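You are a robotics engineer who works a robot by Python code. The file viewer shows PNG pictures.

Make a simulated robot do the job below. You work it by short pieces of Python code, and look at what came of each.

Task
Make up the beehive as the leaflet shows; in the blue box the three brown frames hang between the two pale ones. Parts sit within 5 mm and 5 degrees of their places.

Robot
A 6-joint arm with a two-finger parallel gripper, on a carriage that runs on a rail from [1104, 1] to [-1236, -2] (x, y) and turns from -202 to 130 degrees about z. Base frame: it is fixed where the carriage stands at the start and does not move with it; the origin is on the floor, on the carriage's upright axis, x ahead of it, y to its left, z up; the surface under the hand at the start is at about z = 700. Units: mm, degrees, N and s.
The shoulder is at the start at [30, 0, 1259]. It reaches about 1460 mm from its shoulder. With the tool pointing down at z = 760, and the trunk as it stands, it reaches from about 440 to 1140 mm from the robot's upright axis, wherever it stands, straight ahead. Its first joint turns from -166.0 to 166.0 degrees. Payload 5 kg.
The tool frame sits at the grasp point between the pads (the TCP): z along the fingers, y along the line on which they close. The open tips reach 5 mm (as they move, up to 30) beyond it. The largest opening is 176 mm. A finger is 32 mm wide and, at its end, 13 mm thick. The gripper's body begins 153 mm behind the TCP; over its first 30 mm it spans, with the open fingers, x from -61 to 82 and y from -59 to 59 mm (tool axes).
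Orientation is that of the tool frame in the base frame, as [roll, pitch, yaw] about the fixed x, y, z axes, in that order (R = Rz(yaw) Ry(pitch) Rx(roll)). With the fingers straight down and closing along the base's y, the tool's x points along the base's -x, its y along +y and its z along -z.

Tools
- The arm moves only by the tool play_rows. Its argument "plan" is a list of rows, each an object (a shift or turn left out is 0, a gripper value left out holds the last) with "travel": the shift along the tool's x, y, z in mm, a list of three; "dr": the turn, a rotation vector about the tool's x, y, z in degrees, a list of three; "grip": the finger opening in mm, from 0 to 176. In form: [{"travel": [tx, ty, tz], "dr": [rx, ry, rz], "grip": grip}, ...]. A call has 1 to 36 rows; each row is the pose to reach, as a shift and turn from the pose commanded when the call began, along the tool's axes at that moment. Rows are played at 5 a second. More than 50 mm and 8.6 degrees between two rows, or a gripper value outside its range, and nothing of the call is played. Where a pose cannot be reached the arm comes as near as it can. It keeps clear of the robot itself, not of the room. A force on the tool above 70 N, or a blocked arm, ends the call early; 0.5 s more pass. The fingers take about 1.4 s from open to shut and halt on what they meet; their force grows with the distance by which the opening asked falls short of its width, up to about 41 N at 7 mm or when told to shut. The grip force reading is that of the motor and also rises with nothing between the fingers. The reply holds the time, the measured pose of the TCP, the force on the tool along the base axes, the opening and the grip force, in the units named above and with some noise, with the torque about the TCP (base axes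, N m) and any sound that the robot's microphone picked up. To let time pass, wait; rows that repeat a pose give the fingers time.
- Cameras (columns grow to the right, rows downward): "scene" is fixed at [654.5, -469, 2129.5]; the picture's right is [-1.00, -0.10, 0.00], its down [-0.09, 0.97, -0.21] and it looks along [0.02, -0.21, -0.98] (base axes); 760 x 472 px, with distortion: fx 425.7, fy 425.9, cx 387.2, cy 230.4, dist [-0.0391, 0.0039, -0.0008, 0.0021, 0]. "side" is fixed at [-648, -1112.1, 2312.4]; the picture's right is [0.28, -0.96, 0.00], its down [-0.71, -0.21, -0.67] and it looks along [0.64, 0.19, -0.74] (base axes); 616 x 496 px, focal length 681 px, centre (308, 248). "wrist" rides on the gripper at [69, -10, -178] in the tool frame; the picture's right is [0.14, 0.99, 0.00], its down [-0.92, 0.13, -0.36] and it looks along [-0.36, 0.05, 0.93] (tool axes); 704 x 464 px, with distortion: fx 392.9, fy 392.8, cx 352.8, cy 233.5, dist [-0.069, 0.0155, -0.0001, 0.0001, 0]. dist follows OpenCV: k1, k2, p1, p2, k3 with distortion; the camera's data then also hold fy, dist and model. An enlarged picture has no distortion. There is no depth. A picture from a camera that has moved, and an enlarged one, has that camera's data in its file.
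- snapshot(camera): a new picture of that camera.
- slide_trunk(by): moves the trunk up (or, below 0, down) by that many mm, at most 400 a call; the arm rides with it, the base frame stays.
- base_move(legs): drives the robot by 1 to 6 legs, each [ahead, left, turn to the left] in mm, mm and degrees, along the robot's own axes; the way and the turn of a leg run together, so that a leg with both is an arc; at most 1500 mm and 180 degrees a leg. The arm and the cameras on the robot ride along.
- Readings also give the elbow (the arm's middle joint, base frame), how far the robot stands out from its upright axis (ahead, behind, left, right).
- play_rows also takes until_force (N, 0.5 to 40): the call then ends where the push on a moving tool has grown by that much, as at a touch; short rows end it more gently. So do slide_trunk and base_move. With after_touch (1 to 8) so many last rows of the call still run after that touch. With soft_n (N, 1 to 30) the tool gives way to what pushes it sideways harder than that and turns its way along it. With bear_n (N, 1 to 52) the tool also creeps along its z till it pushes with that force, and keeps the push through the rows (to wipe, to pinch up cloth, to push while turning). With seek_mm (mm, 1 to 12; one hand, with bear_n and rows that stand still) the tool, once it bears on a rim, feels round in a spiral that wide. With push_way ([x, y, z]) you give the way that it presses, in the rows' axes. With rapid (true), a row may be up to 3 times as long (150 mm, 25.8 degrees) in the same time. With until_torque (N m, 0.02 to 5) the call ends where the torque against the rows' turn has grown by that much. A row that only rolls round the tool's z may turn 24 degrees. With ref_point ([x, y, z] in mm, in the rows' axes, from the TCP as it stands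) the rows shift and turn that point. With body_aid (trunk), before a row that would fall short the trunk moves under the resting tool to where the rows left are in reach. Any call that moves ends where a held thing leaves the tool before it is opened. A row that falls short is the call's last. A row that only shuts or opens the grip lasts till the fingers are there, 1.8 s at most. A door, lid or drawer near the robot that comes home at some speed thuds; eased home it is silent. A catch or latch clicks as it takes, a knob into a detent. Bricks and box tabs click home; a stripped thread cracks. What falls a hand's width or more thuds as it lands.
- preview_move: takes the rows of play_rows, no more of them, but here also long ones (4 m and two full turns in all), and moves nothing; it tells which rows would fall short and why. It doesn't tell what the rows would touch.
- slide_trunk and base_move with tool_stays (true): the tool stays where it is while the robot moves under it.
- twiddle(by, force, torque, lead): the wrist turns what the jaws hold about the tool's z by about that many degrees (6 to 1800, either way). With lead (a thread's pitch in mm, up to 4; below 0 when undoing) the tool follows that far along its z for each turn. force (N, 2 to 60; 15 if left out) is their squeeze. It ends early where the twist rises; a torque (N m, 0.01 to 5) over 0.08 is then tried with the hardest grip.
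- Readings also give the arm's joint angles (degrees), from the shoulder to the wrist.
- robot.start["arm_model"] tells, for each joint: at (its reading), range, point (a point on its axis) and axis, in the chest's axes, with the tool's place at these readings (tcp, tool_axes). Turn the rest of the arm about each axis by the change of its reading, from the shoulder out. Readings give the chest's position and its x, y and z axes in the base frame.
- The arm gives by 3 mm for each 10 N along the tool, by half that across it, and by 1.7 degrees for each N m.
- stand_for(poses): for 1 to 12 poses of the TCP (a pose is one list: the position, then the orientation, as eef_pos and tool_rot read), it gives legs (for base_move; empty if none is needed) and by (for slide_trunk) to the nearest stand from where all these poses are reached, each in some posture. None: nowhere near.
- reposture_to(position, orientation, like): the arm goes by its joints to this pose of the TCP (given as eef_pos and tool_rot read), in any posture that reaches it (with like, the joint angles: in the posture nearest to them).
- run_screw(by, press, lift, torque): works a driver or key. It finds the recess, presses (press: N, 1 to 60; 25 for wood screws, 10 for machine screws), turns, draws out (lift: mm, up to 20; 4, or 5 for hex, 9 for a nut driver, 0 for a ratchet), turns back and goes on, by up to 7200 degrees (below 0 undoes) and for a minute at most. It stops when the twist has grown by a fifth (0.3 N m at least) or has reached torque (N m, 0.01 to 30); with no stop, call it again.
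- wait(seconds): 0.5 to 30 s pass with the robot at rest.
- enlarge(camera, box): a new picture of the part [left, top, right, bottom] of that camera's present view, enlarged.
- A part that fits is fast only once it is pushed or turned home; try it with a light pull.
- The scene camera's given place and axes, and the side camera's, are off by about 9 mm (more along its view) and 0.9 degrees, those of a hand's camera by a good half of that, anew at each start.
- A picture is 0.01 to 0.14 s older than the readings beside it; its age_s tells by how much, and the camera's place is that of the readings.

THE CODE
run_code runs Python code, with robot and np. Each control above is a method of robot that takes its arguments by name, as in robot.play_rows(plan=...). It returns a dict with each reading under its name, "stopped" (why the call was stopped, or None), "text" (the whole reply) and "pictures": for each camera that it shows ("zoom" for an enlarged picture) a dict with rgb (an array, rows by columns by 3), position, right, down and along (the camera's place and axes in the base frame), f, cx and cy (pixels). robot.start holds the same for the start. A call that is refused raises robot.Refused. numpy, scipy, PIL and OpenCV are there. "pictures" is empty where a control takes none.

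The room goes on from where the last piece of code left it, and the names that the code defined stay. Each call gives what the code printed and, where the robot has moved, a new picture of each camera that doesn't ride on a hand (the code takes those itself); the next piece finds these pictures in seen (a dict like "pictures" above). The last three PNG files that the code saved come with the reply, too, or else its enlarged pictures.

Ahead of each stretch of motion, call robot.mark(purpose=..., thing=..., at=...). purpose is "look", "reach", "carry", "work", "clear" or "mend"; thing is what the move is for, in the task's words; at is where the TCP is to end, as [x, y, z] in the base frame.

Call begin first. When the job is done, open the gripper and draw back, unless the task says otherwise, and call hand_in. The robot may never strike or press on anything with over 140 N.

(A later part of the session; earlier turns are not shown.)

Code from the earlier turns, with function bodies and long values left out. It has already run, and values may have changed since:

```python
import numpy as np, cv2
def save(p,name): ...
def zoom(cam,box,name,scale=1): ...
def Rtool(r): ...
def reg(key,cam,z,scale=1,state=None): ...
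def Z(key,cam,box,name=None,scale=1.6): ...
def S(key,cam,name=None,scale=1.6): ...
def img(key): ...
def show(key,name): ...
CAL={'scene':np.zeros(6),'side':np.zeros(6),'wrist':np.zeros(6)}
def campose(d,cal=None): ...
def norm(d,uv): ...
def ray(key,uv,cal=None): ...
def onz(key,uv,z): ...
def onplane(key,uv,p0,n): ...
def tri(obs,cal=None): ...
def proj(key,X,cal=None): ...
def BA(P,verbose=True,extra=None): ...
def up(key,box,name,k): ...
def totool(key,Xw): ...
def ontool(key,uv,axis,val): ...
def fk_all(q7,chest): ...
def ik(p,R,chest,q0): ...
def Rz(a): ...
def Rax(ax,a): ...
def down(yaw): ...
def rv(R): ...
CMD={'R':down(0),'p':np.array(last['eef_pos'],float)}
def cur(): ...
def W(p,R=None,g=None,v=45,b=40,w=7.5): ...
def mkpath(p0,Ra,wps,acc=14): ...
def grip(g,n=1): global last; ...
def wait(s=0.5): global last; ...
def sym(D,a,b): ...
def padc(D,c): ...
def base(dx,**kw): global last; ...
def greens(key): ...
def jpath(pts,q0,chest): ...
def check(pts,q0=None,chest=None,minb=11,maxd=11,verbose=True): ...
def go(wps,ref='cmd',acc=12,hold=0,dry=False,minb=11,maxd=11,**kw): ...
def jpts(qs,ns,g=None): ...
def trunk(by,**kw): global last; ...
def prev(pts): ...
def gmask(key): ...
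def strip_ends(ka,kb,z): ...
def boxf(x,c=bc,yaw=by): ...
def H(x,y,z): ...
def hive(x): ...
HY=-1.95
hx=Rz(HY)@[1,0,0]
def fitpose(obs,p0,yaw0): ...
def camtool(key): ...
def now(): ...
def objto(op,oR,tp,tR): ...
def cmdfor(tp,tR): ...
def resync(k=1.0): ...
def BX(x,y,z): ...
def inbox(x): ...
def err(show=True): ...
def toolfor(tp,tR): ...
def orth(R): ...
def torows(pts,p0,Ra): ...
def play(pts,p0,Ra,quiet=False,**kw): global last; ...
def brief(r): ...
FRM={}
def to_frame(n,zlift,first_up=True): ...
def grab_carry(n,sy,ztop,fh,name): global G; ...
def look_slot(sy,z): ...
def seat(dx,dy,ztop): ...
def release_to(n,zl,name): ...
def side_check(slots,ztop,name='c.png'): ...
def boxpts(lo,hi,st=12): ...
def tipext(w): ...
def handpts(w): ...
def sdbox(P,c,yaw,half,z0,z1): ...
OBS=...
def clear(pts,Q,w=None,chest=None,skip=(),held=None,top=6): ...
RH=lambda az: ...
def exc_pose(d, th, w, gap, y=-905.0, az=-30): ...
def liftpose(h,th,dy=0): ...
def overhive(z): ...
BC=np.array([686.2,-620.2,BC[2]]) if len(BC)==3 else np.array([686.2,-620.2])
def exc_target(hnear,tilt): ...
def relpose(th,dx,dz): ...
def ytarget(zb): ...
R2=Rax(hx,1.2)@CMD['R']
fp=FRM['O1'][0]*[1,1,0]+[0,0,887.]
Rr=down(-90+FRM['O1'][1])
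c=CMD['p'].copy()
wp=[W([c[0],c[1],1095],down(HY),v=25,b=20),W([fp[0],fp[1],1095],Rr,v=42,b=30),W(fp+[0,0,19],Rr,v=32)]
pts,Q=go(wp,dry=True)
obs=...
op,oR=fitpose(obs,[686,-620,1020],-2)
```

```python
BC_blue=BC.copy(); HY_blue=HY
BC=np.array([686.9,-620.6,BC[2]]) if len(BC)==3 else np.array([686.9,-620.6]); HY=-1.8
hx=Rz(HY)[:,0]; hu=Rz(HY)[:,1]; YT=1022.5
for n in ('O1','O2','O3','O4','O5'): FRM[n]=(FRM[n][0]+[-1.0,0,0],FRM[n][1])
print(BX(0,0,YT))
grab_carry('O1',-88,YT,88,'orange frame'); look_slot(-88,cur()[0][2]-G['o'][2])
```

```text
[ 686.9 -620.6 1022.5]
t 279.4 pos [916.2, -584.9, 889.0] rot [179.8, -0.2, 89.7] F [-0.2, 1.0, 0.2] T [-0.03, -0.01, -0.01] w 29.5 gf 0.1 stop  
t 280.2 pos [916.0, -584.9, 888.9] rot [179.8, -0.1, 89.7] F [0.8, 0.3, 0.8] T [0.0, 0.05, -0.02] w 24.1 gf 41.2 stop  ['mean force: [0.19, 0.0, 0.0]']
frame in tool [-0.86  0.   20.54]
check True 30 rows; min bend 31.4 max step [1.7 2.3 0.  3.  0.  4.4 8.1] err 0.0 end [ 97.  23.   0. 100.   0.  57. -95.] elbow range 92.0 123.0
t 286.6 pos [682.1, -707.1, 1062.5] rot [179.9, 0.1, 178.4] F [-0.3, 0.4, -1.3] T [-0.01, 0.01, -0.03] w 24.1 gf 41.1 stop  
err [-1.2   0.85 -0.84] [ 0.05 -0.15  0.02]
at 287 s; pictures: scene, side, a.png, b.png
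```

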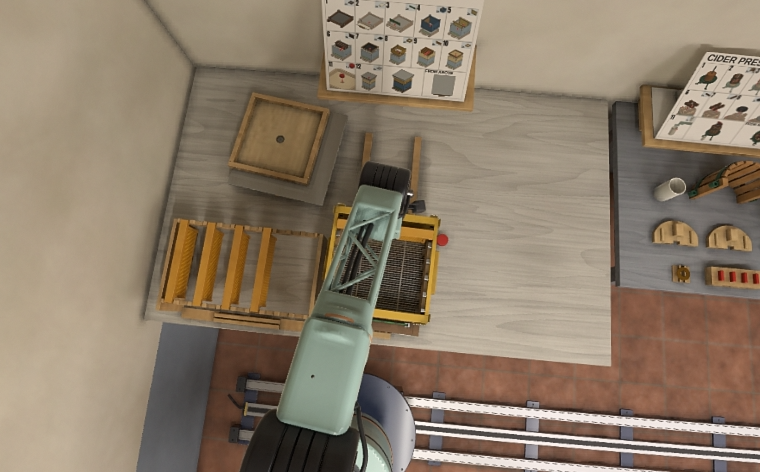

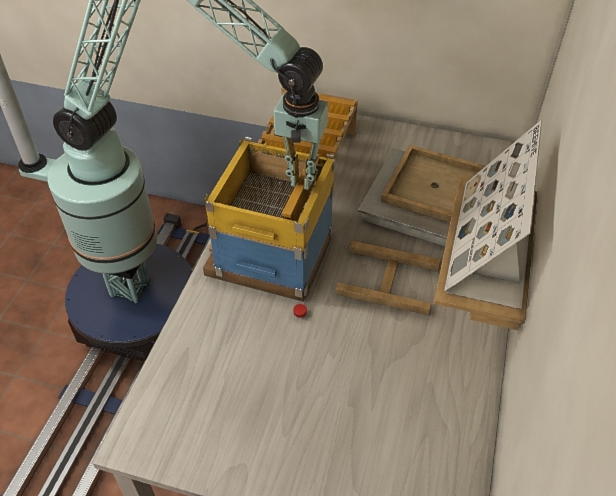

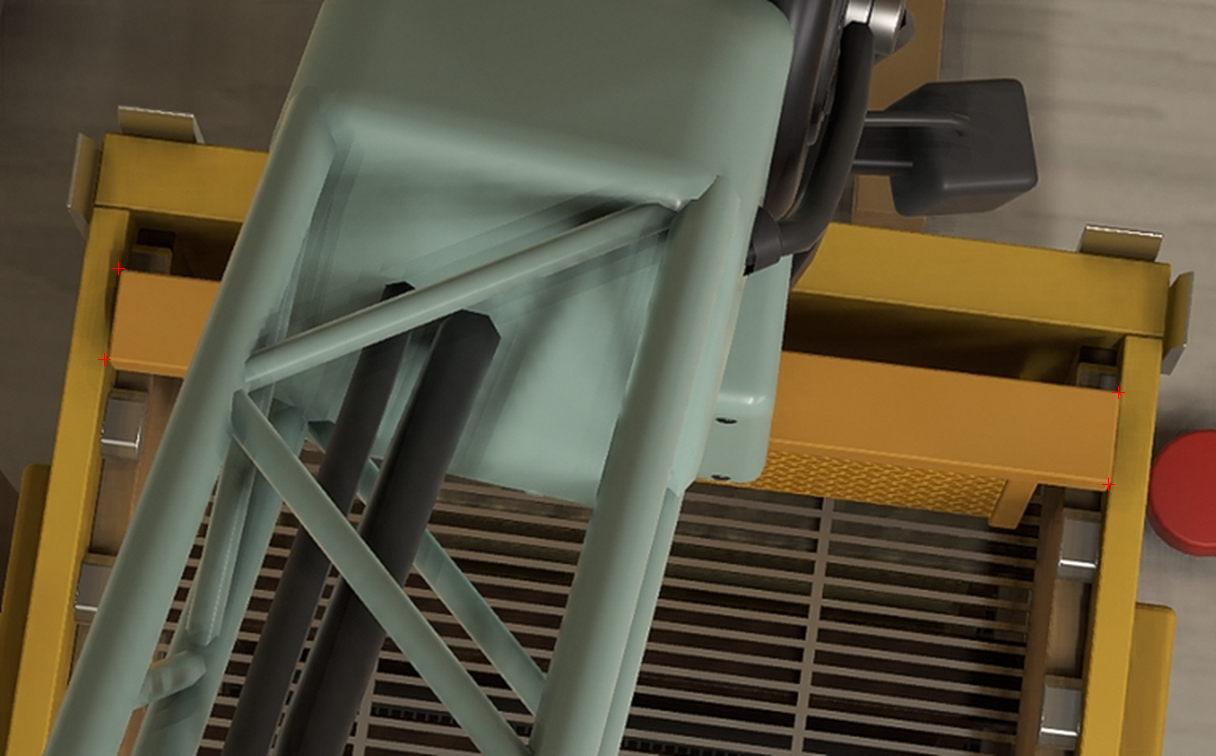

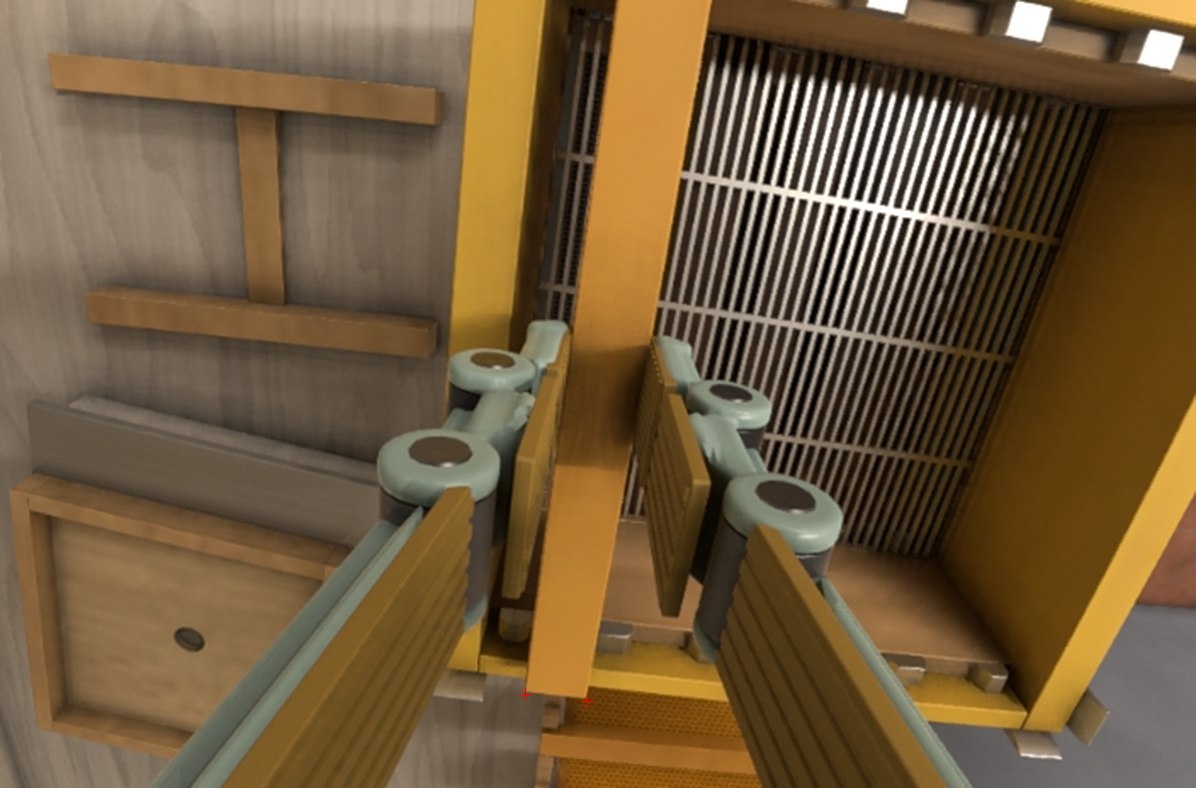

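```python
ok=seat(0.0,0.0,YT)
if ok: release_to('O2',1085,'orange frame')
side_check([-88],YT)
```

```text
t 289.2 pos [682.8, -708.2, 1036.9] rot [180.0, -0.1, 178.4] F [1.0, -0.1, -0.9] T [0.0, -0.08, 0.0] w 24.1 gf 40.5 stop stopped in row 9: the force on the tool changed by as much a 
frame top 1016.4
t 290.1 pos [682.8, -707.7, 1037.3] rot [180.0, -0.1, 178.4] F [0.2, 2.0, -0.1] T [-0.01, 0.0, 0.03] w 28.8 gf 0.0 stop  ['mean force: [-0.16, 1.42, 0.52]']
t 294.0 pos [1048.6, -588.0, 906.3] rot [179.9, 0.0, 89.7] F [0.1, -0.4, 0.3] T [-0.01, -0.03, 0.01] w 29.1 gf 0.1 stop  
err [ 0.63 -0.75  0.56] [ 0.03 -0.1   0.07]
at 294 s; pictures: scene, side, a.png, b.png, c.png
```

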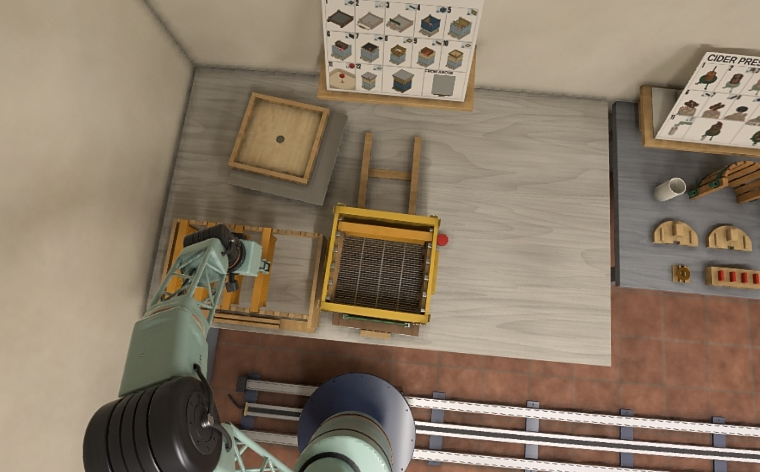

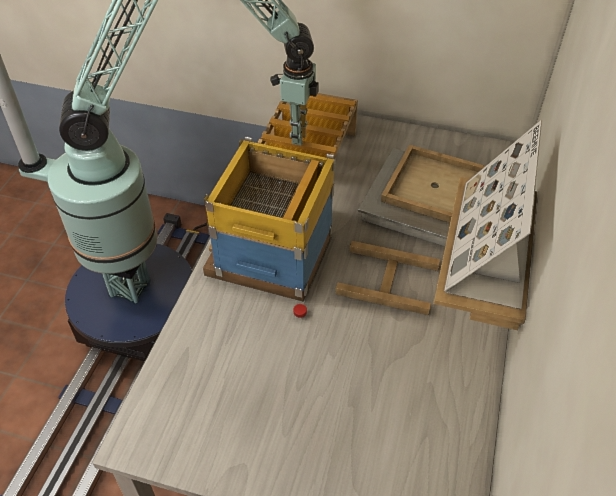

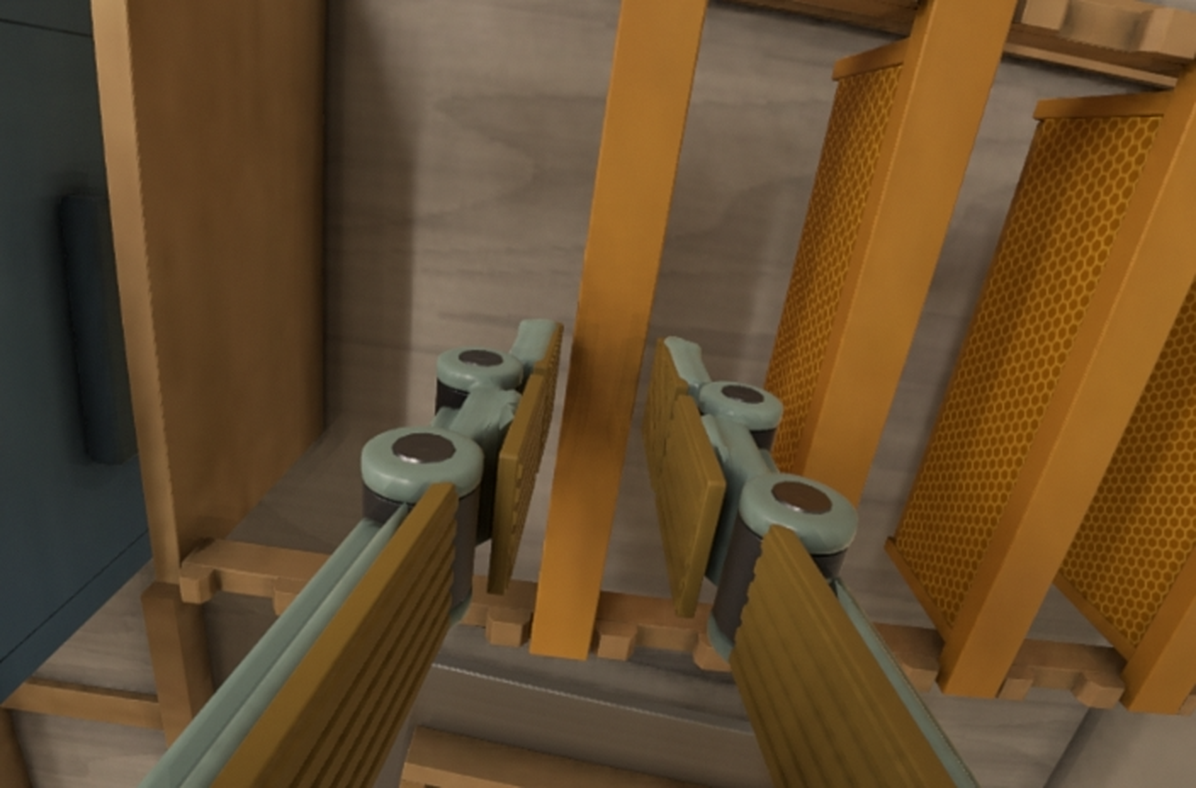

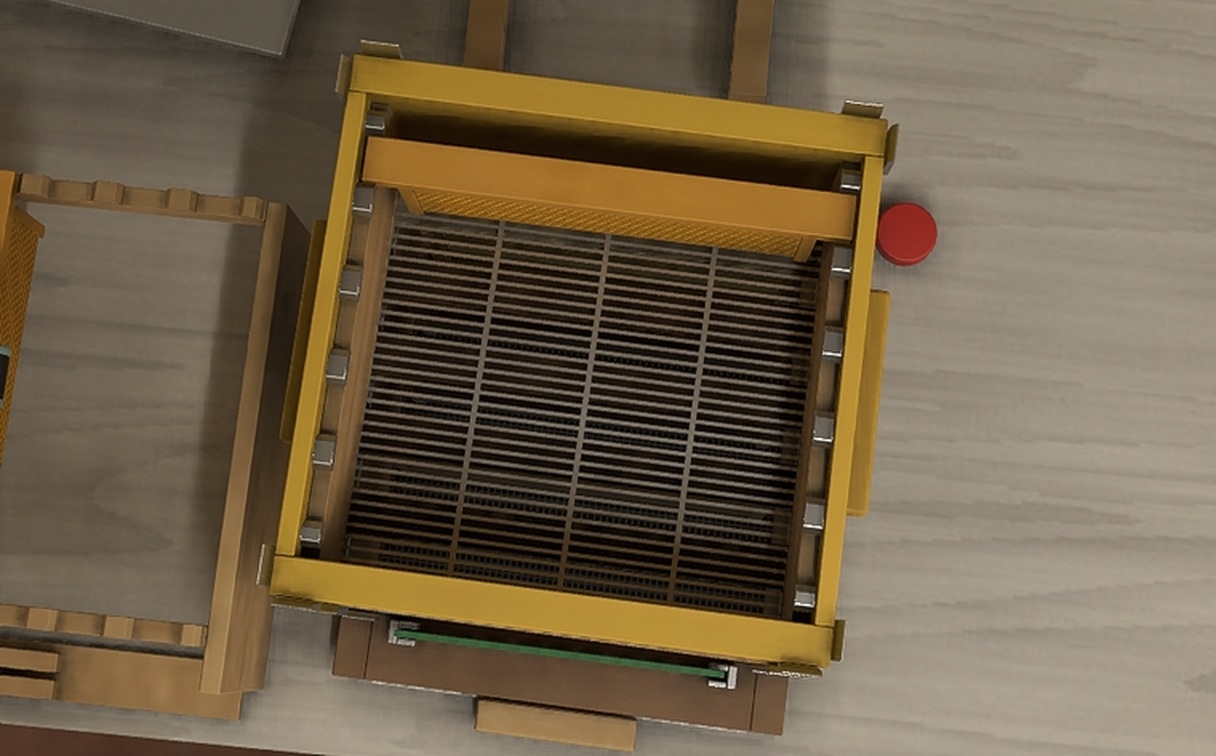

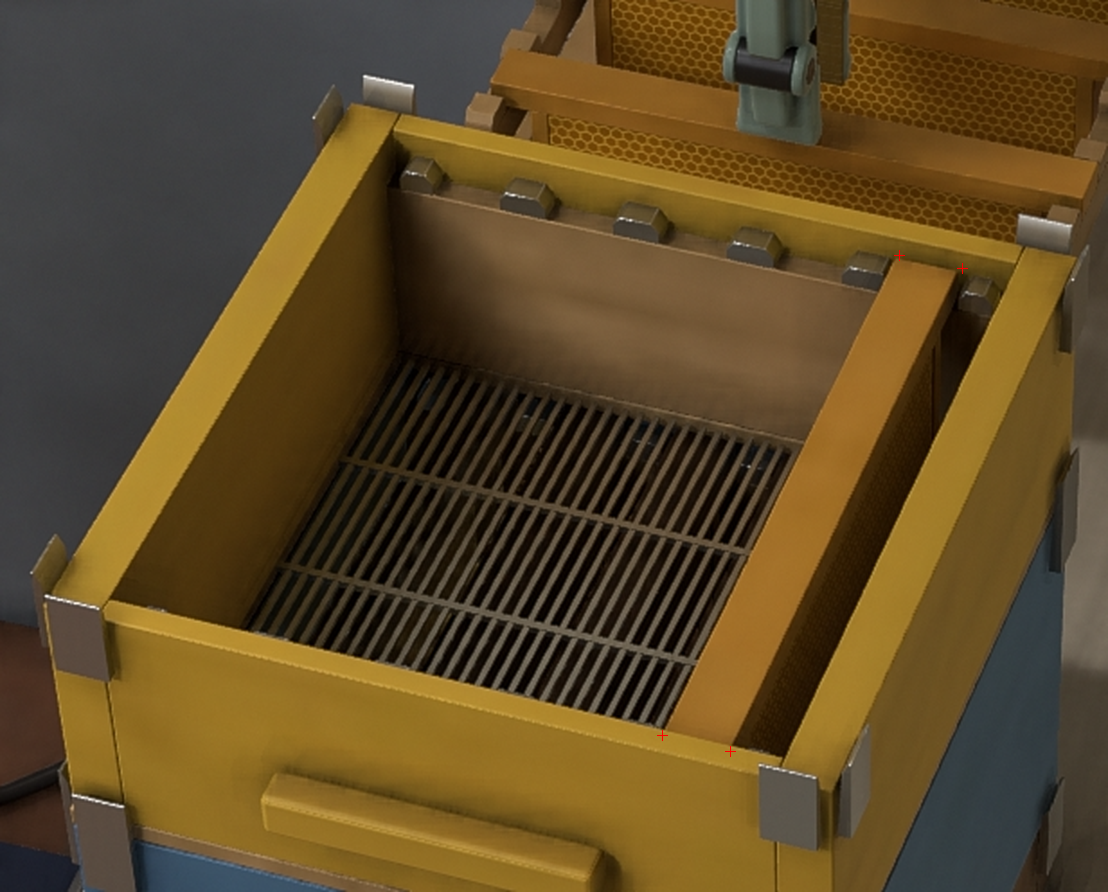

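```python
grab_carry('O2',-44,YT,88,'orange frame'); look_slot(-44,cur()[0][2]-G['o'][2])
```

```text
t 295.2 pos [1050.5, -587.4, 886.1] rot [179.9, 0.0, 89.8] F [0.3, 0.3, -0.4] T [0.01, 0.01, -0.01] w 29.1 gf 0.0 stop  
t 296.0 pos [1050.2, -588.0, 886.5] rot [179.9, 0.1, 89.8] F [-0.7, -1.3, -1.1] T [-0.14, 0.03, -0.15] w 24.0 gf 40.4 stop  ['mean force: [-0.13, 0.13, -0.07]']
frame in tool [ 0.41  0.   18.8 ]
check True 30 rows; min bend 34.5 max step [2.4 2.1 0.  3.  0.  4.3 8.8] err 0.0 end [ 97.  20.   0. 106.   0.  54. -96.] elbow range 98.0 117.0
t 302.4 pos [687.1, -662.9, 1061.6] rot [-179.9, 0.3, 178.2] F [0.0, -0.2, -1.2] T [0.02, 0.02, -0.01] w 24.0 gf 41.1 stop  
err [0.87 1.82 0.2 ] [-0.11 -0.24 -0.2 ]
at 302 s; pictures: scene, side, a.png, b.png
```

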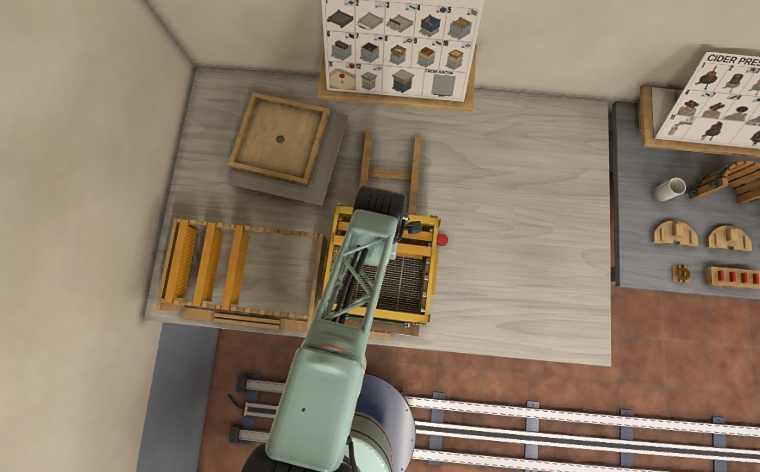

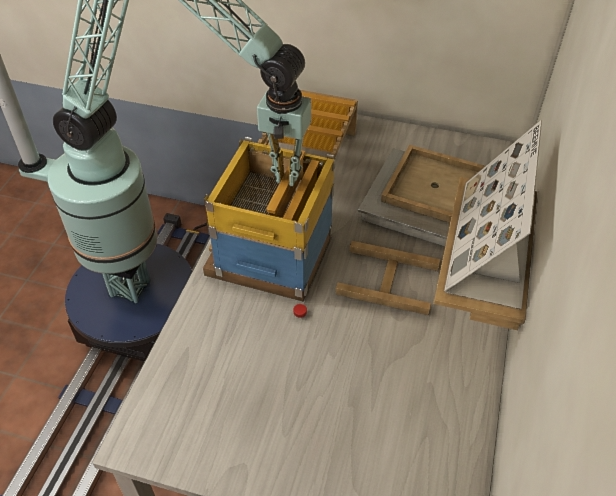

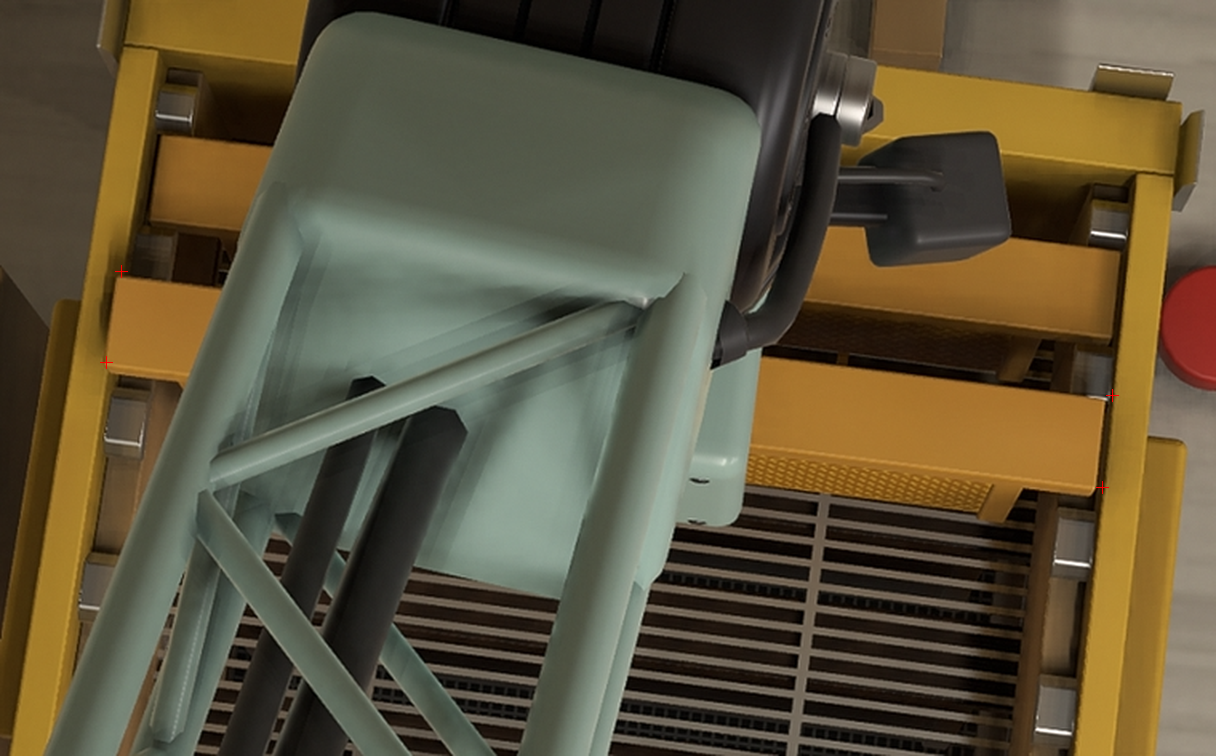

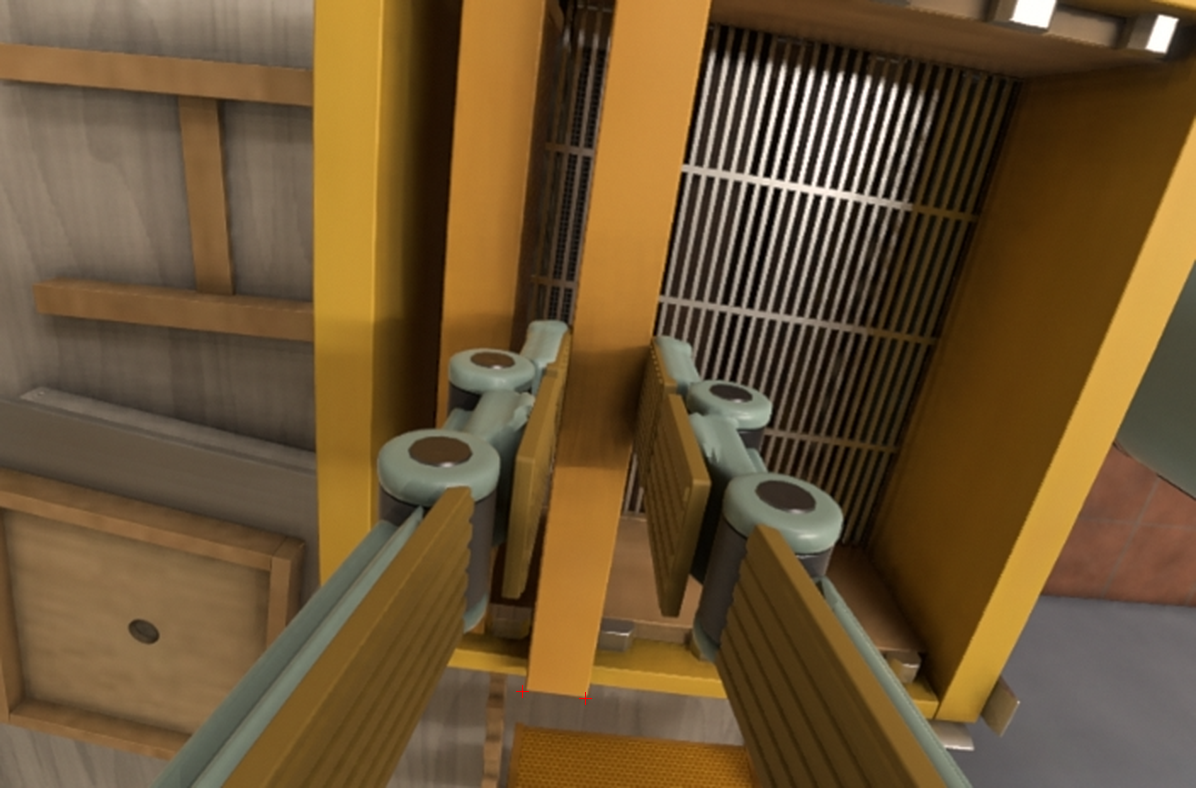

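```python
ok=seat(-0.7,-0.5,YT)
if ok: release_to('O3',1085,'orange frame')
side_check([-88,-44],YT)
```

```text
t 304.9 pos [685.1, -663.2, 1036.5] rot [-179.9, 0.1, 178.3] F [-0.5, 0.0, 1.7] T [0.12, 0.67, -0.06] w 24.0 gf 40.0 stop stopped in row 9: the force on the tool changed by as much a 
frame top 1017.7
t 305.7 pos [685.1, -663.3, 1036.5] rot [180.0, 0.2, 178.3] F [-0.3, 0.4, 0.7] T [-0.02, -0.02, 0.0] w 29.5 gf 0.0 stop  ['mean force: [-0.2, -0.03, 0.07]']
t 310.0 pos [1134.1, -585.6, 905.4] rot [180.0, 0.0, 89.7] F [0.1, 0.7, 0.1] T [0.0, 0.02, 0.02] w 29.5 gf 0.1 stop  
err [-1.02  0.72  0.19] [ 0.01 -0.08 -0.  ]
at 310 s; pictures: scene, side, a.png, b.png, c.png
```

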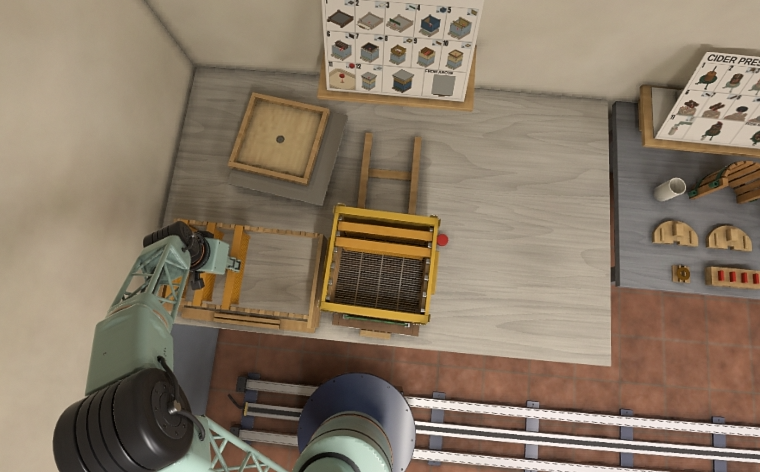

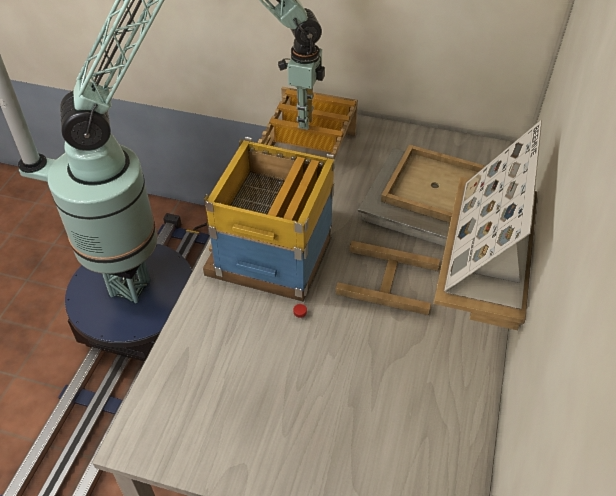

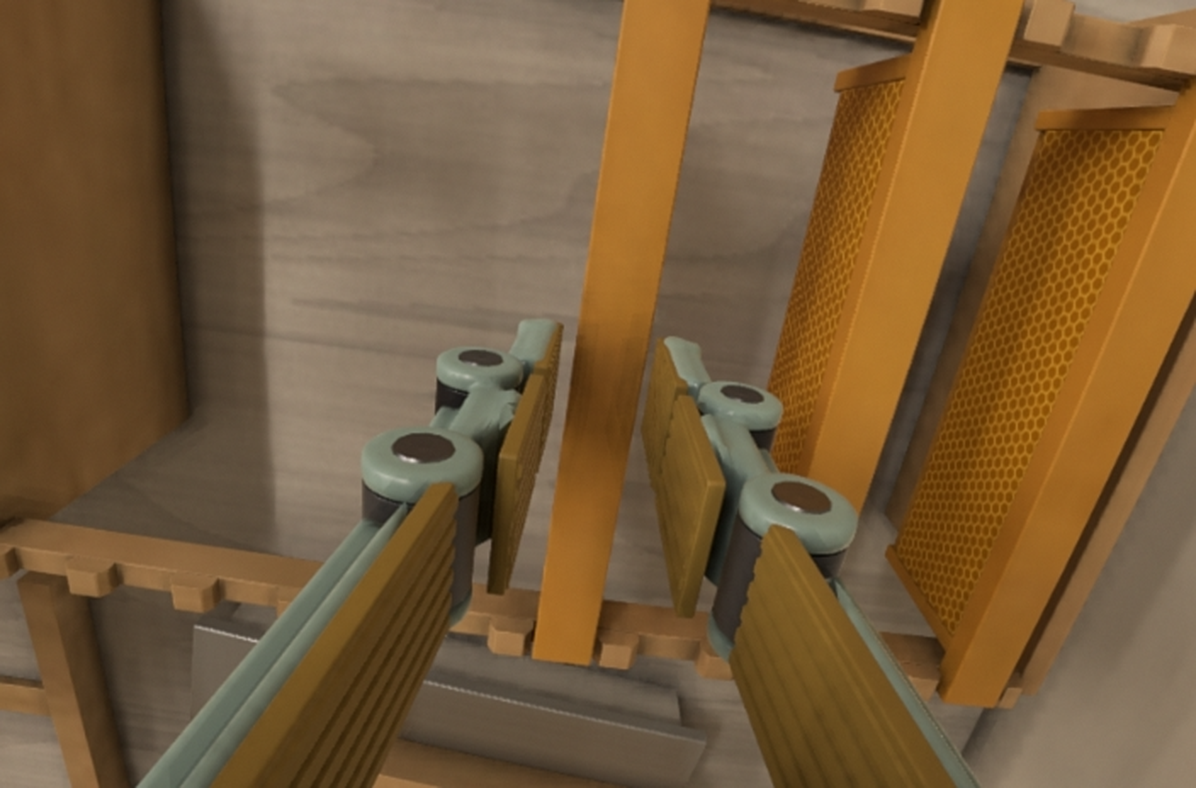

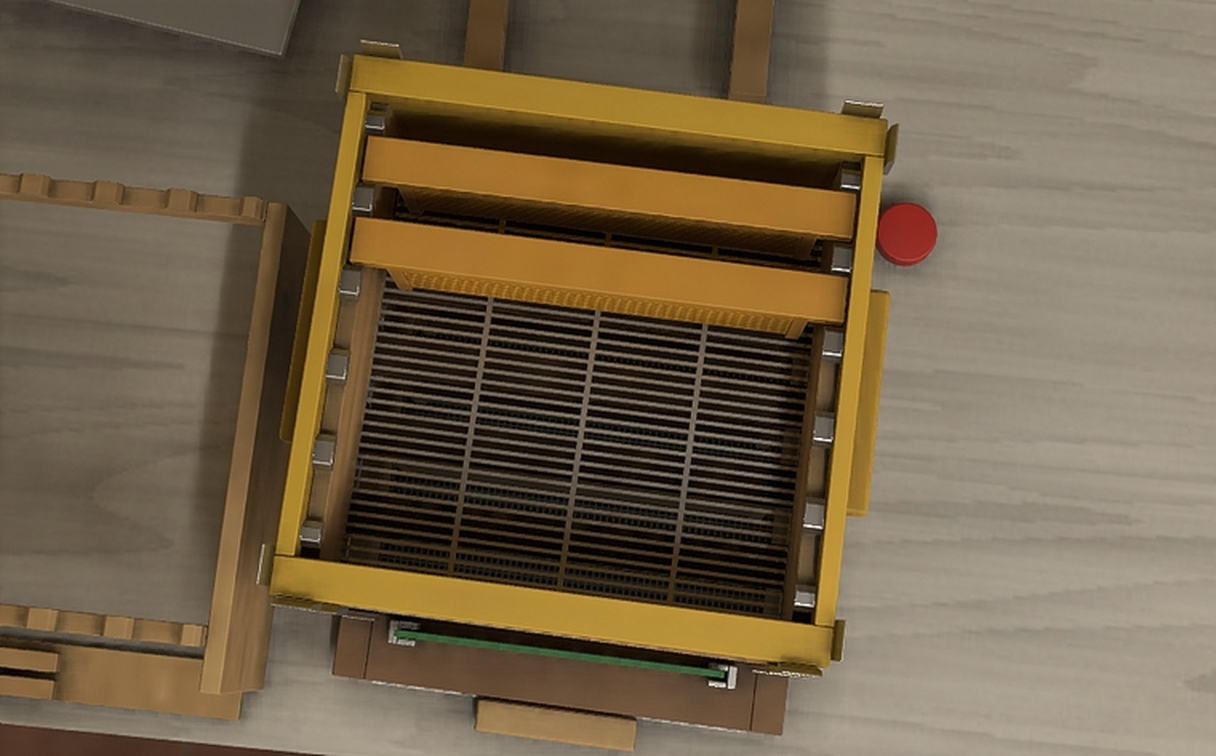

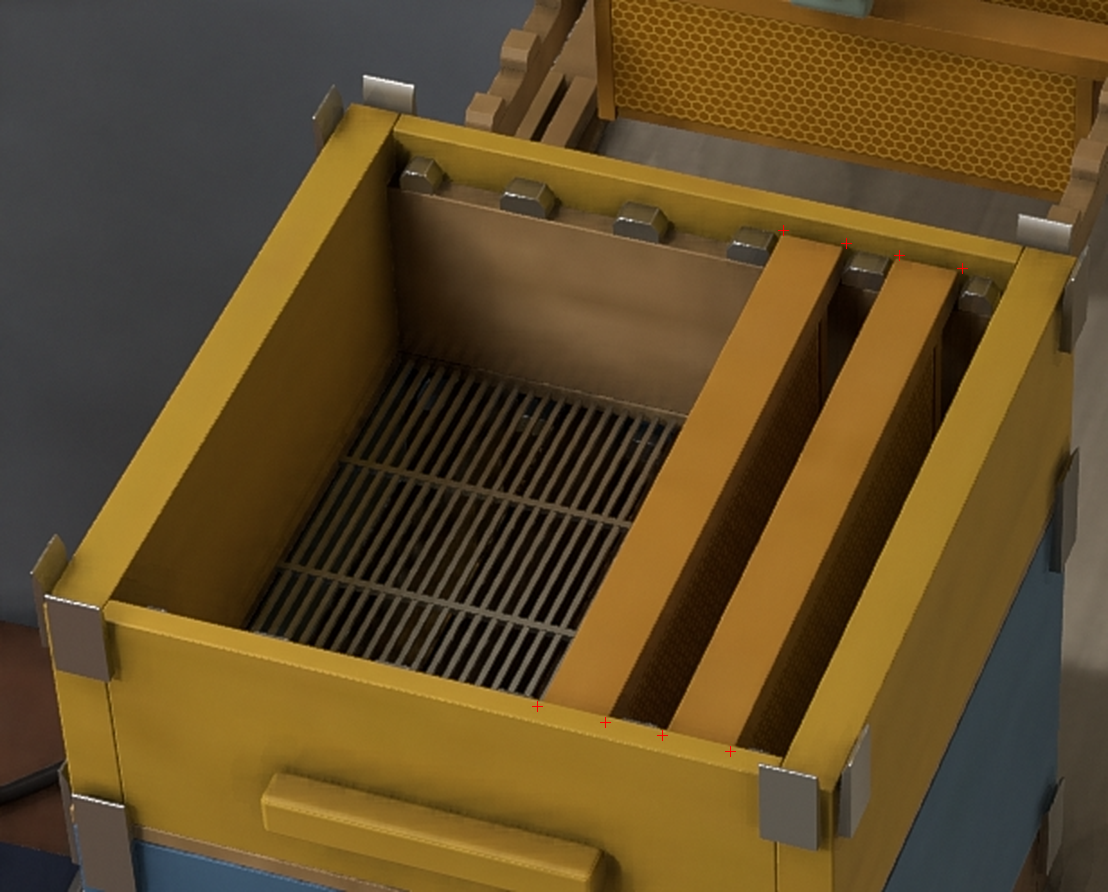

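```python
Z('wr2','wrist',[90,330,440,464],'c.png',1.7)
grab_carry('O3',0,YT,88,'orange frame'); look_slot(0,cur()[0][2]-G['o'][2])
```

```text
t 311.3 pos [1135.6, -585.5, 885.0] rot [180.0, 0.0, 89.7] F [-0.8, 0.0, -0.8] T [0.0, -0.02, 0.0] w 29.5 gf 0.0 stop  
t 312.0 pos [1135.6, -585.6, 884.8] rot [180.0, 0.0, 89.7] F [-0.8, -0.1, -0.1] T [0.16, 0.0, -0.02] w 23.9 gf 40.7 stop  ['mean force: [0.37, 0.09, 0.08]']
frame in tool [-0.46  0.   17.48]
check True 27 rows; min bend 37.3 max step [3.  2.2 0.  2.  0.  3.8 9.4] err 0.0 end [ 98.  17.   0. 111.   0.  52. -96.] elbow range 102.0 112.0
t 317.9 pos [686.7, -621.6, 1057.9] rot [-179.9, 0.1, 178.1] F [-0.3, 0.3, -1.7] T [-0.04, -0.01, 0.01] w 23.9 gf 40.8 stop  
err [ 0.02 -0.74 -1.95] [-0.09 -0.16 -0.26]
at 318 s; pictures: scene, side, c.png, a.png, b.png
```

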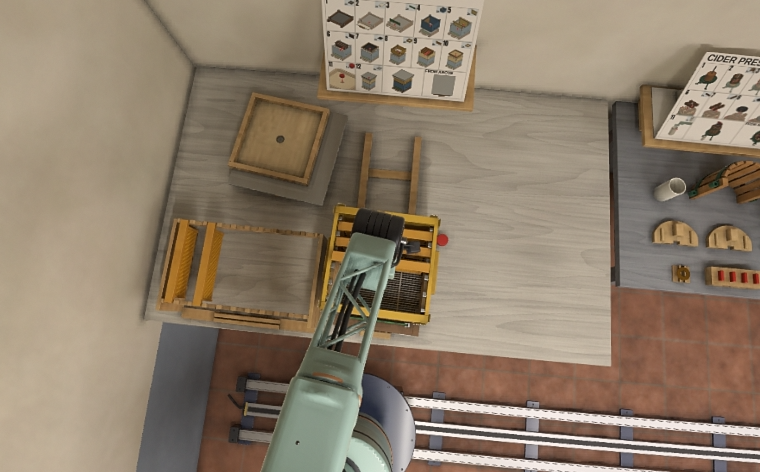

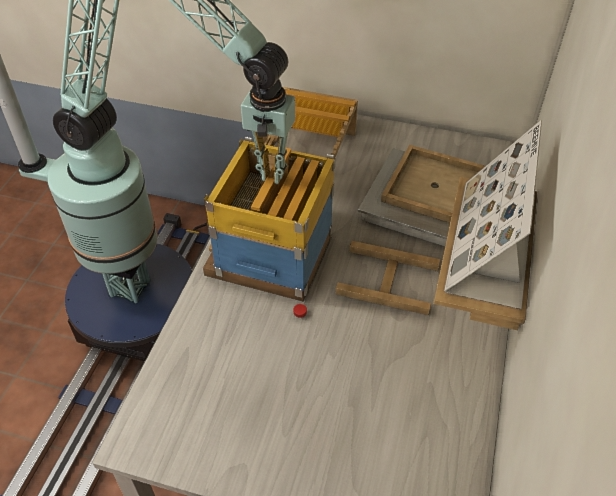

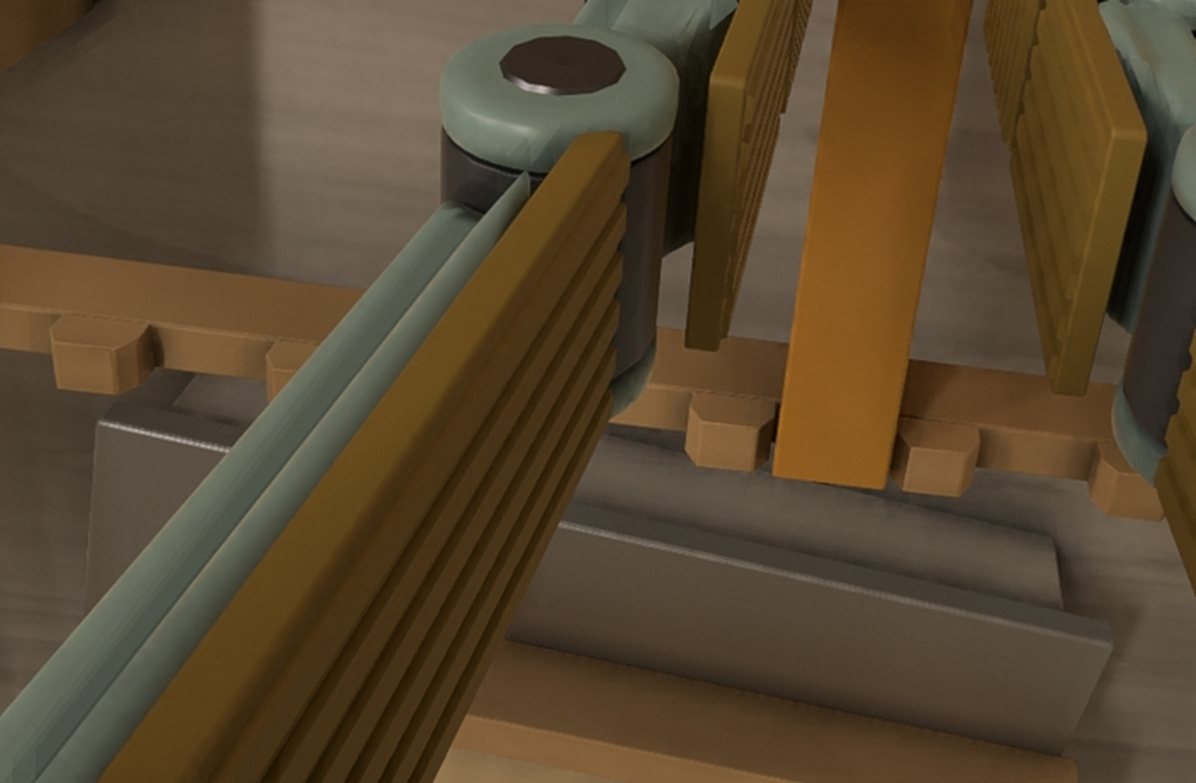

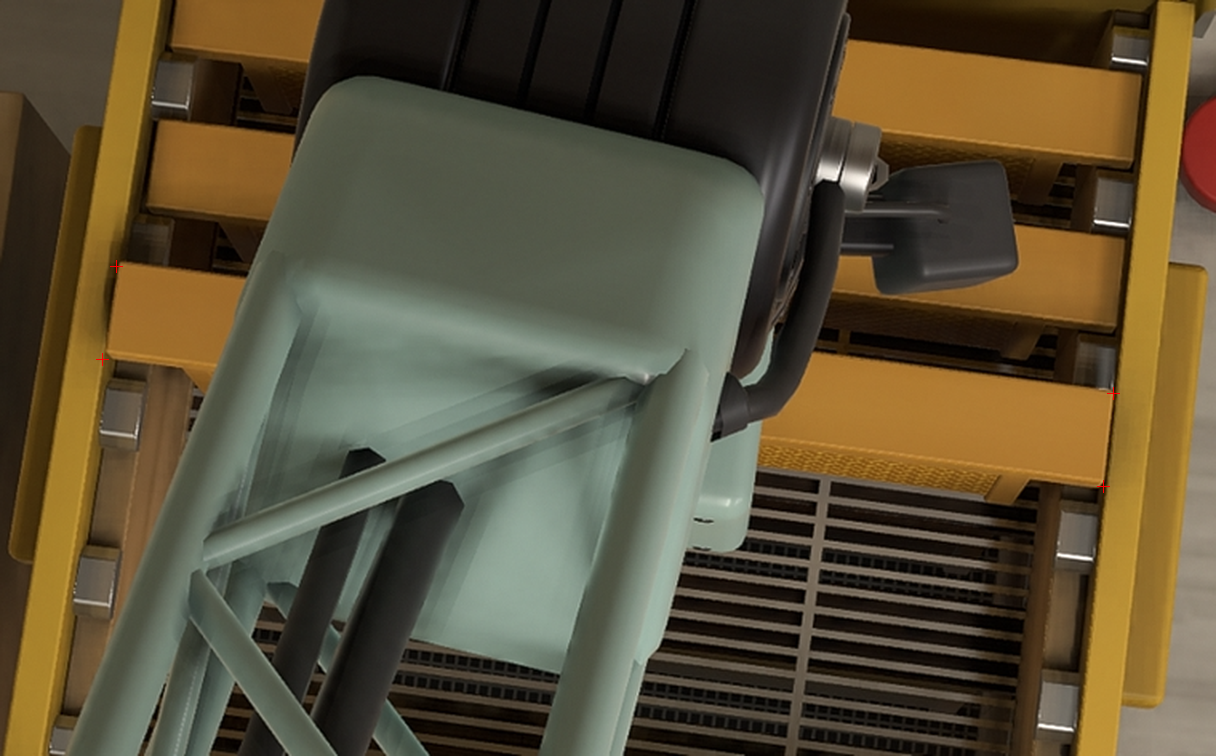

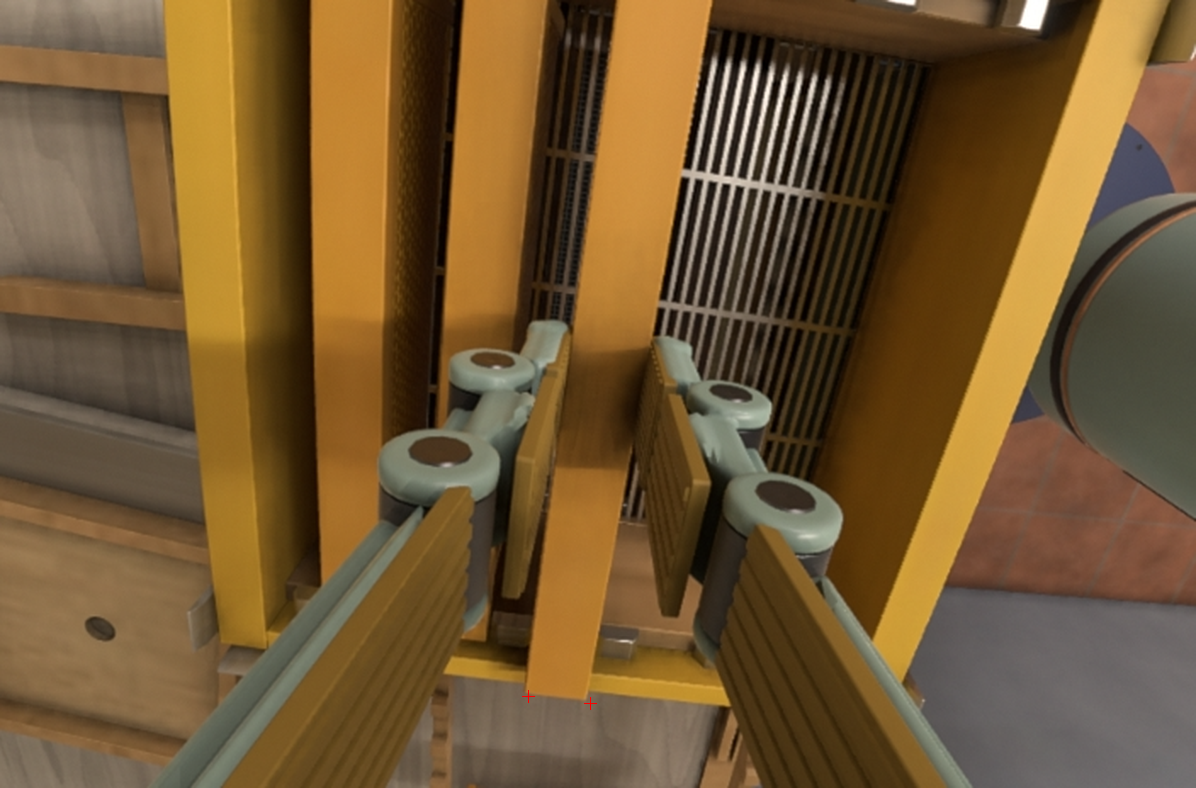

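```python
ok=seat(0.0,0.7,YT)
if ok: release_to('O4',1085,'orange frame')
side_check([-88,-44,0],YT)
```

```text
t 320.3 pos [685.6, -620.0, 1036.0] rot [-180.0, 0.0, 178.1] F [-0.3, -0.3, 1.5] T [-0.14, 0.39, 0.04] w 23.9 gf 41.3 stop stopped in row 9: the force on the tool changed by as much a 
frame top 1018.5
t 321.2 pos [685.7, -620.1, 1036.0] rot [-179.9, 0.0, 178.4] F [0.0, 0.7, -0.2] T [-0.02, 0.01, -0.03] w 29.2 gf 0.0 stop  ['mean force: [-0.04, -0.27, -0.08]']
t 325.8 pos [1224.7, -589.3, 906.6] rot [-179.9, 0.1, 89.7] F [-0.2, -0.9, -0.1] T [0.02, 0.03, 0.03] w 29.2 gf 0.1 stop  
err [ 1.3  -1.19  0.57] [-0.07  0.04 -0.06]
at 326 s; pictures: scene, side, a.png, b.png, c.png
```

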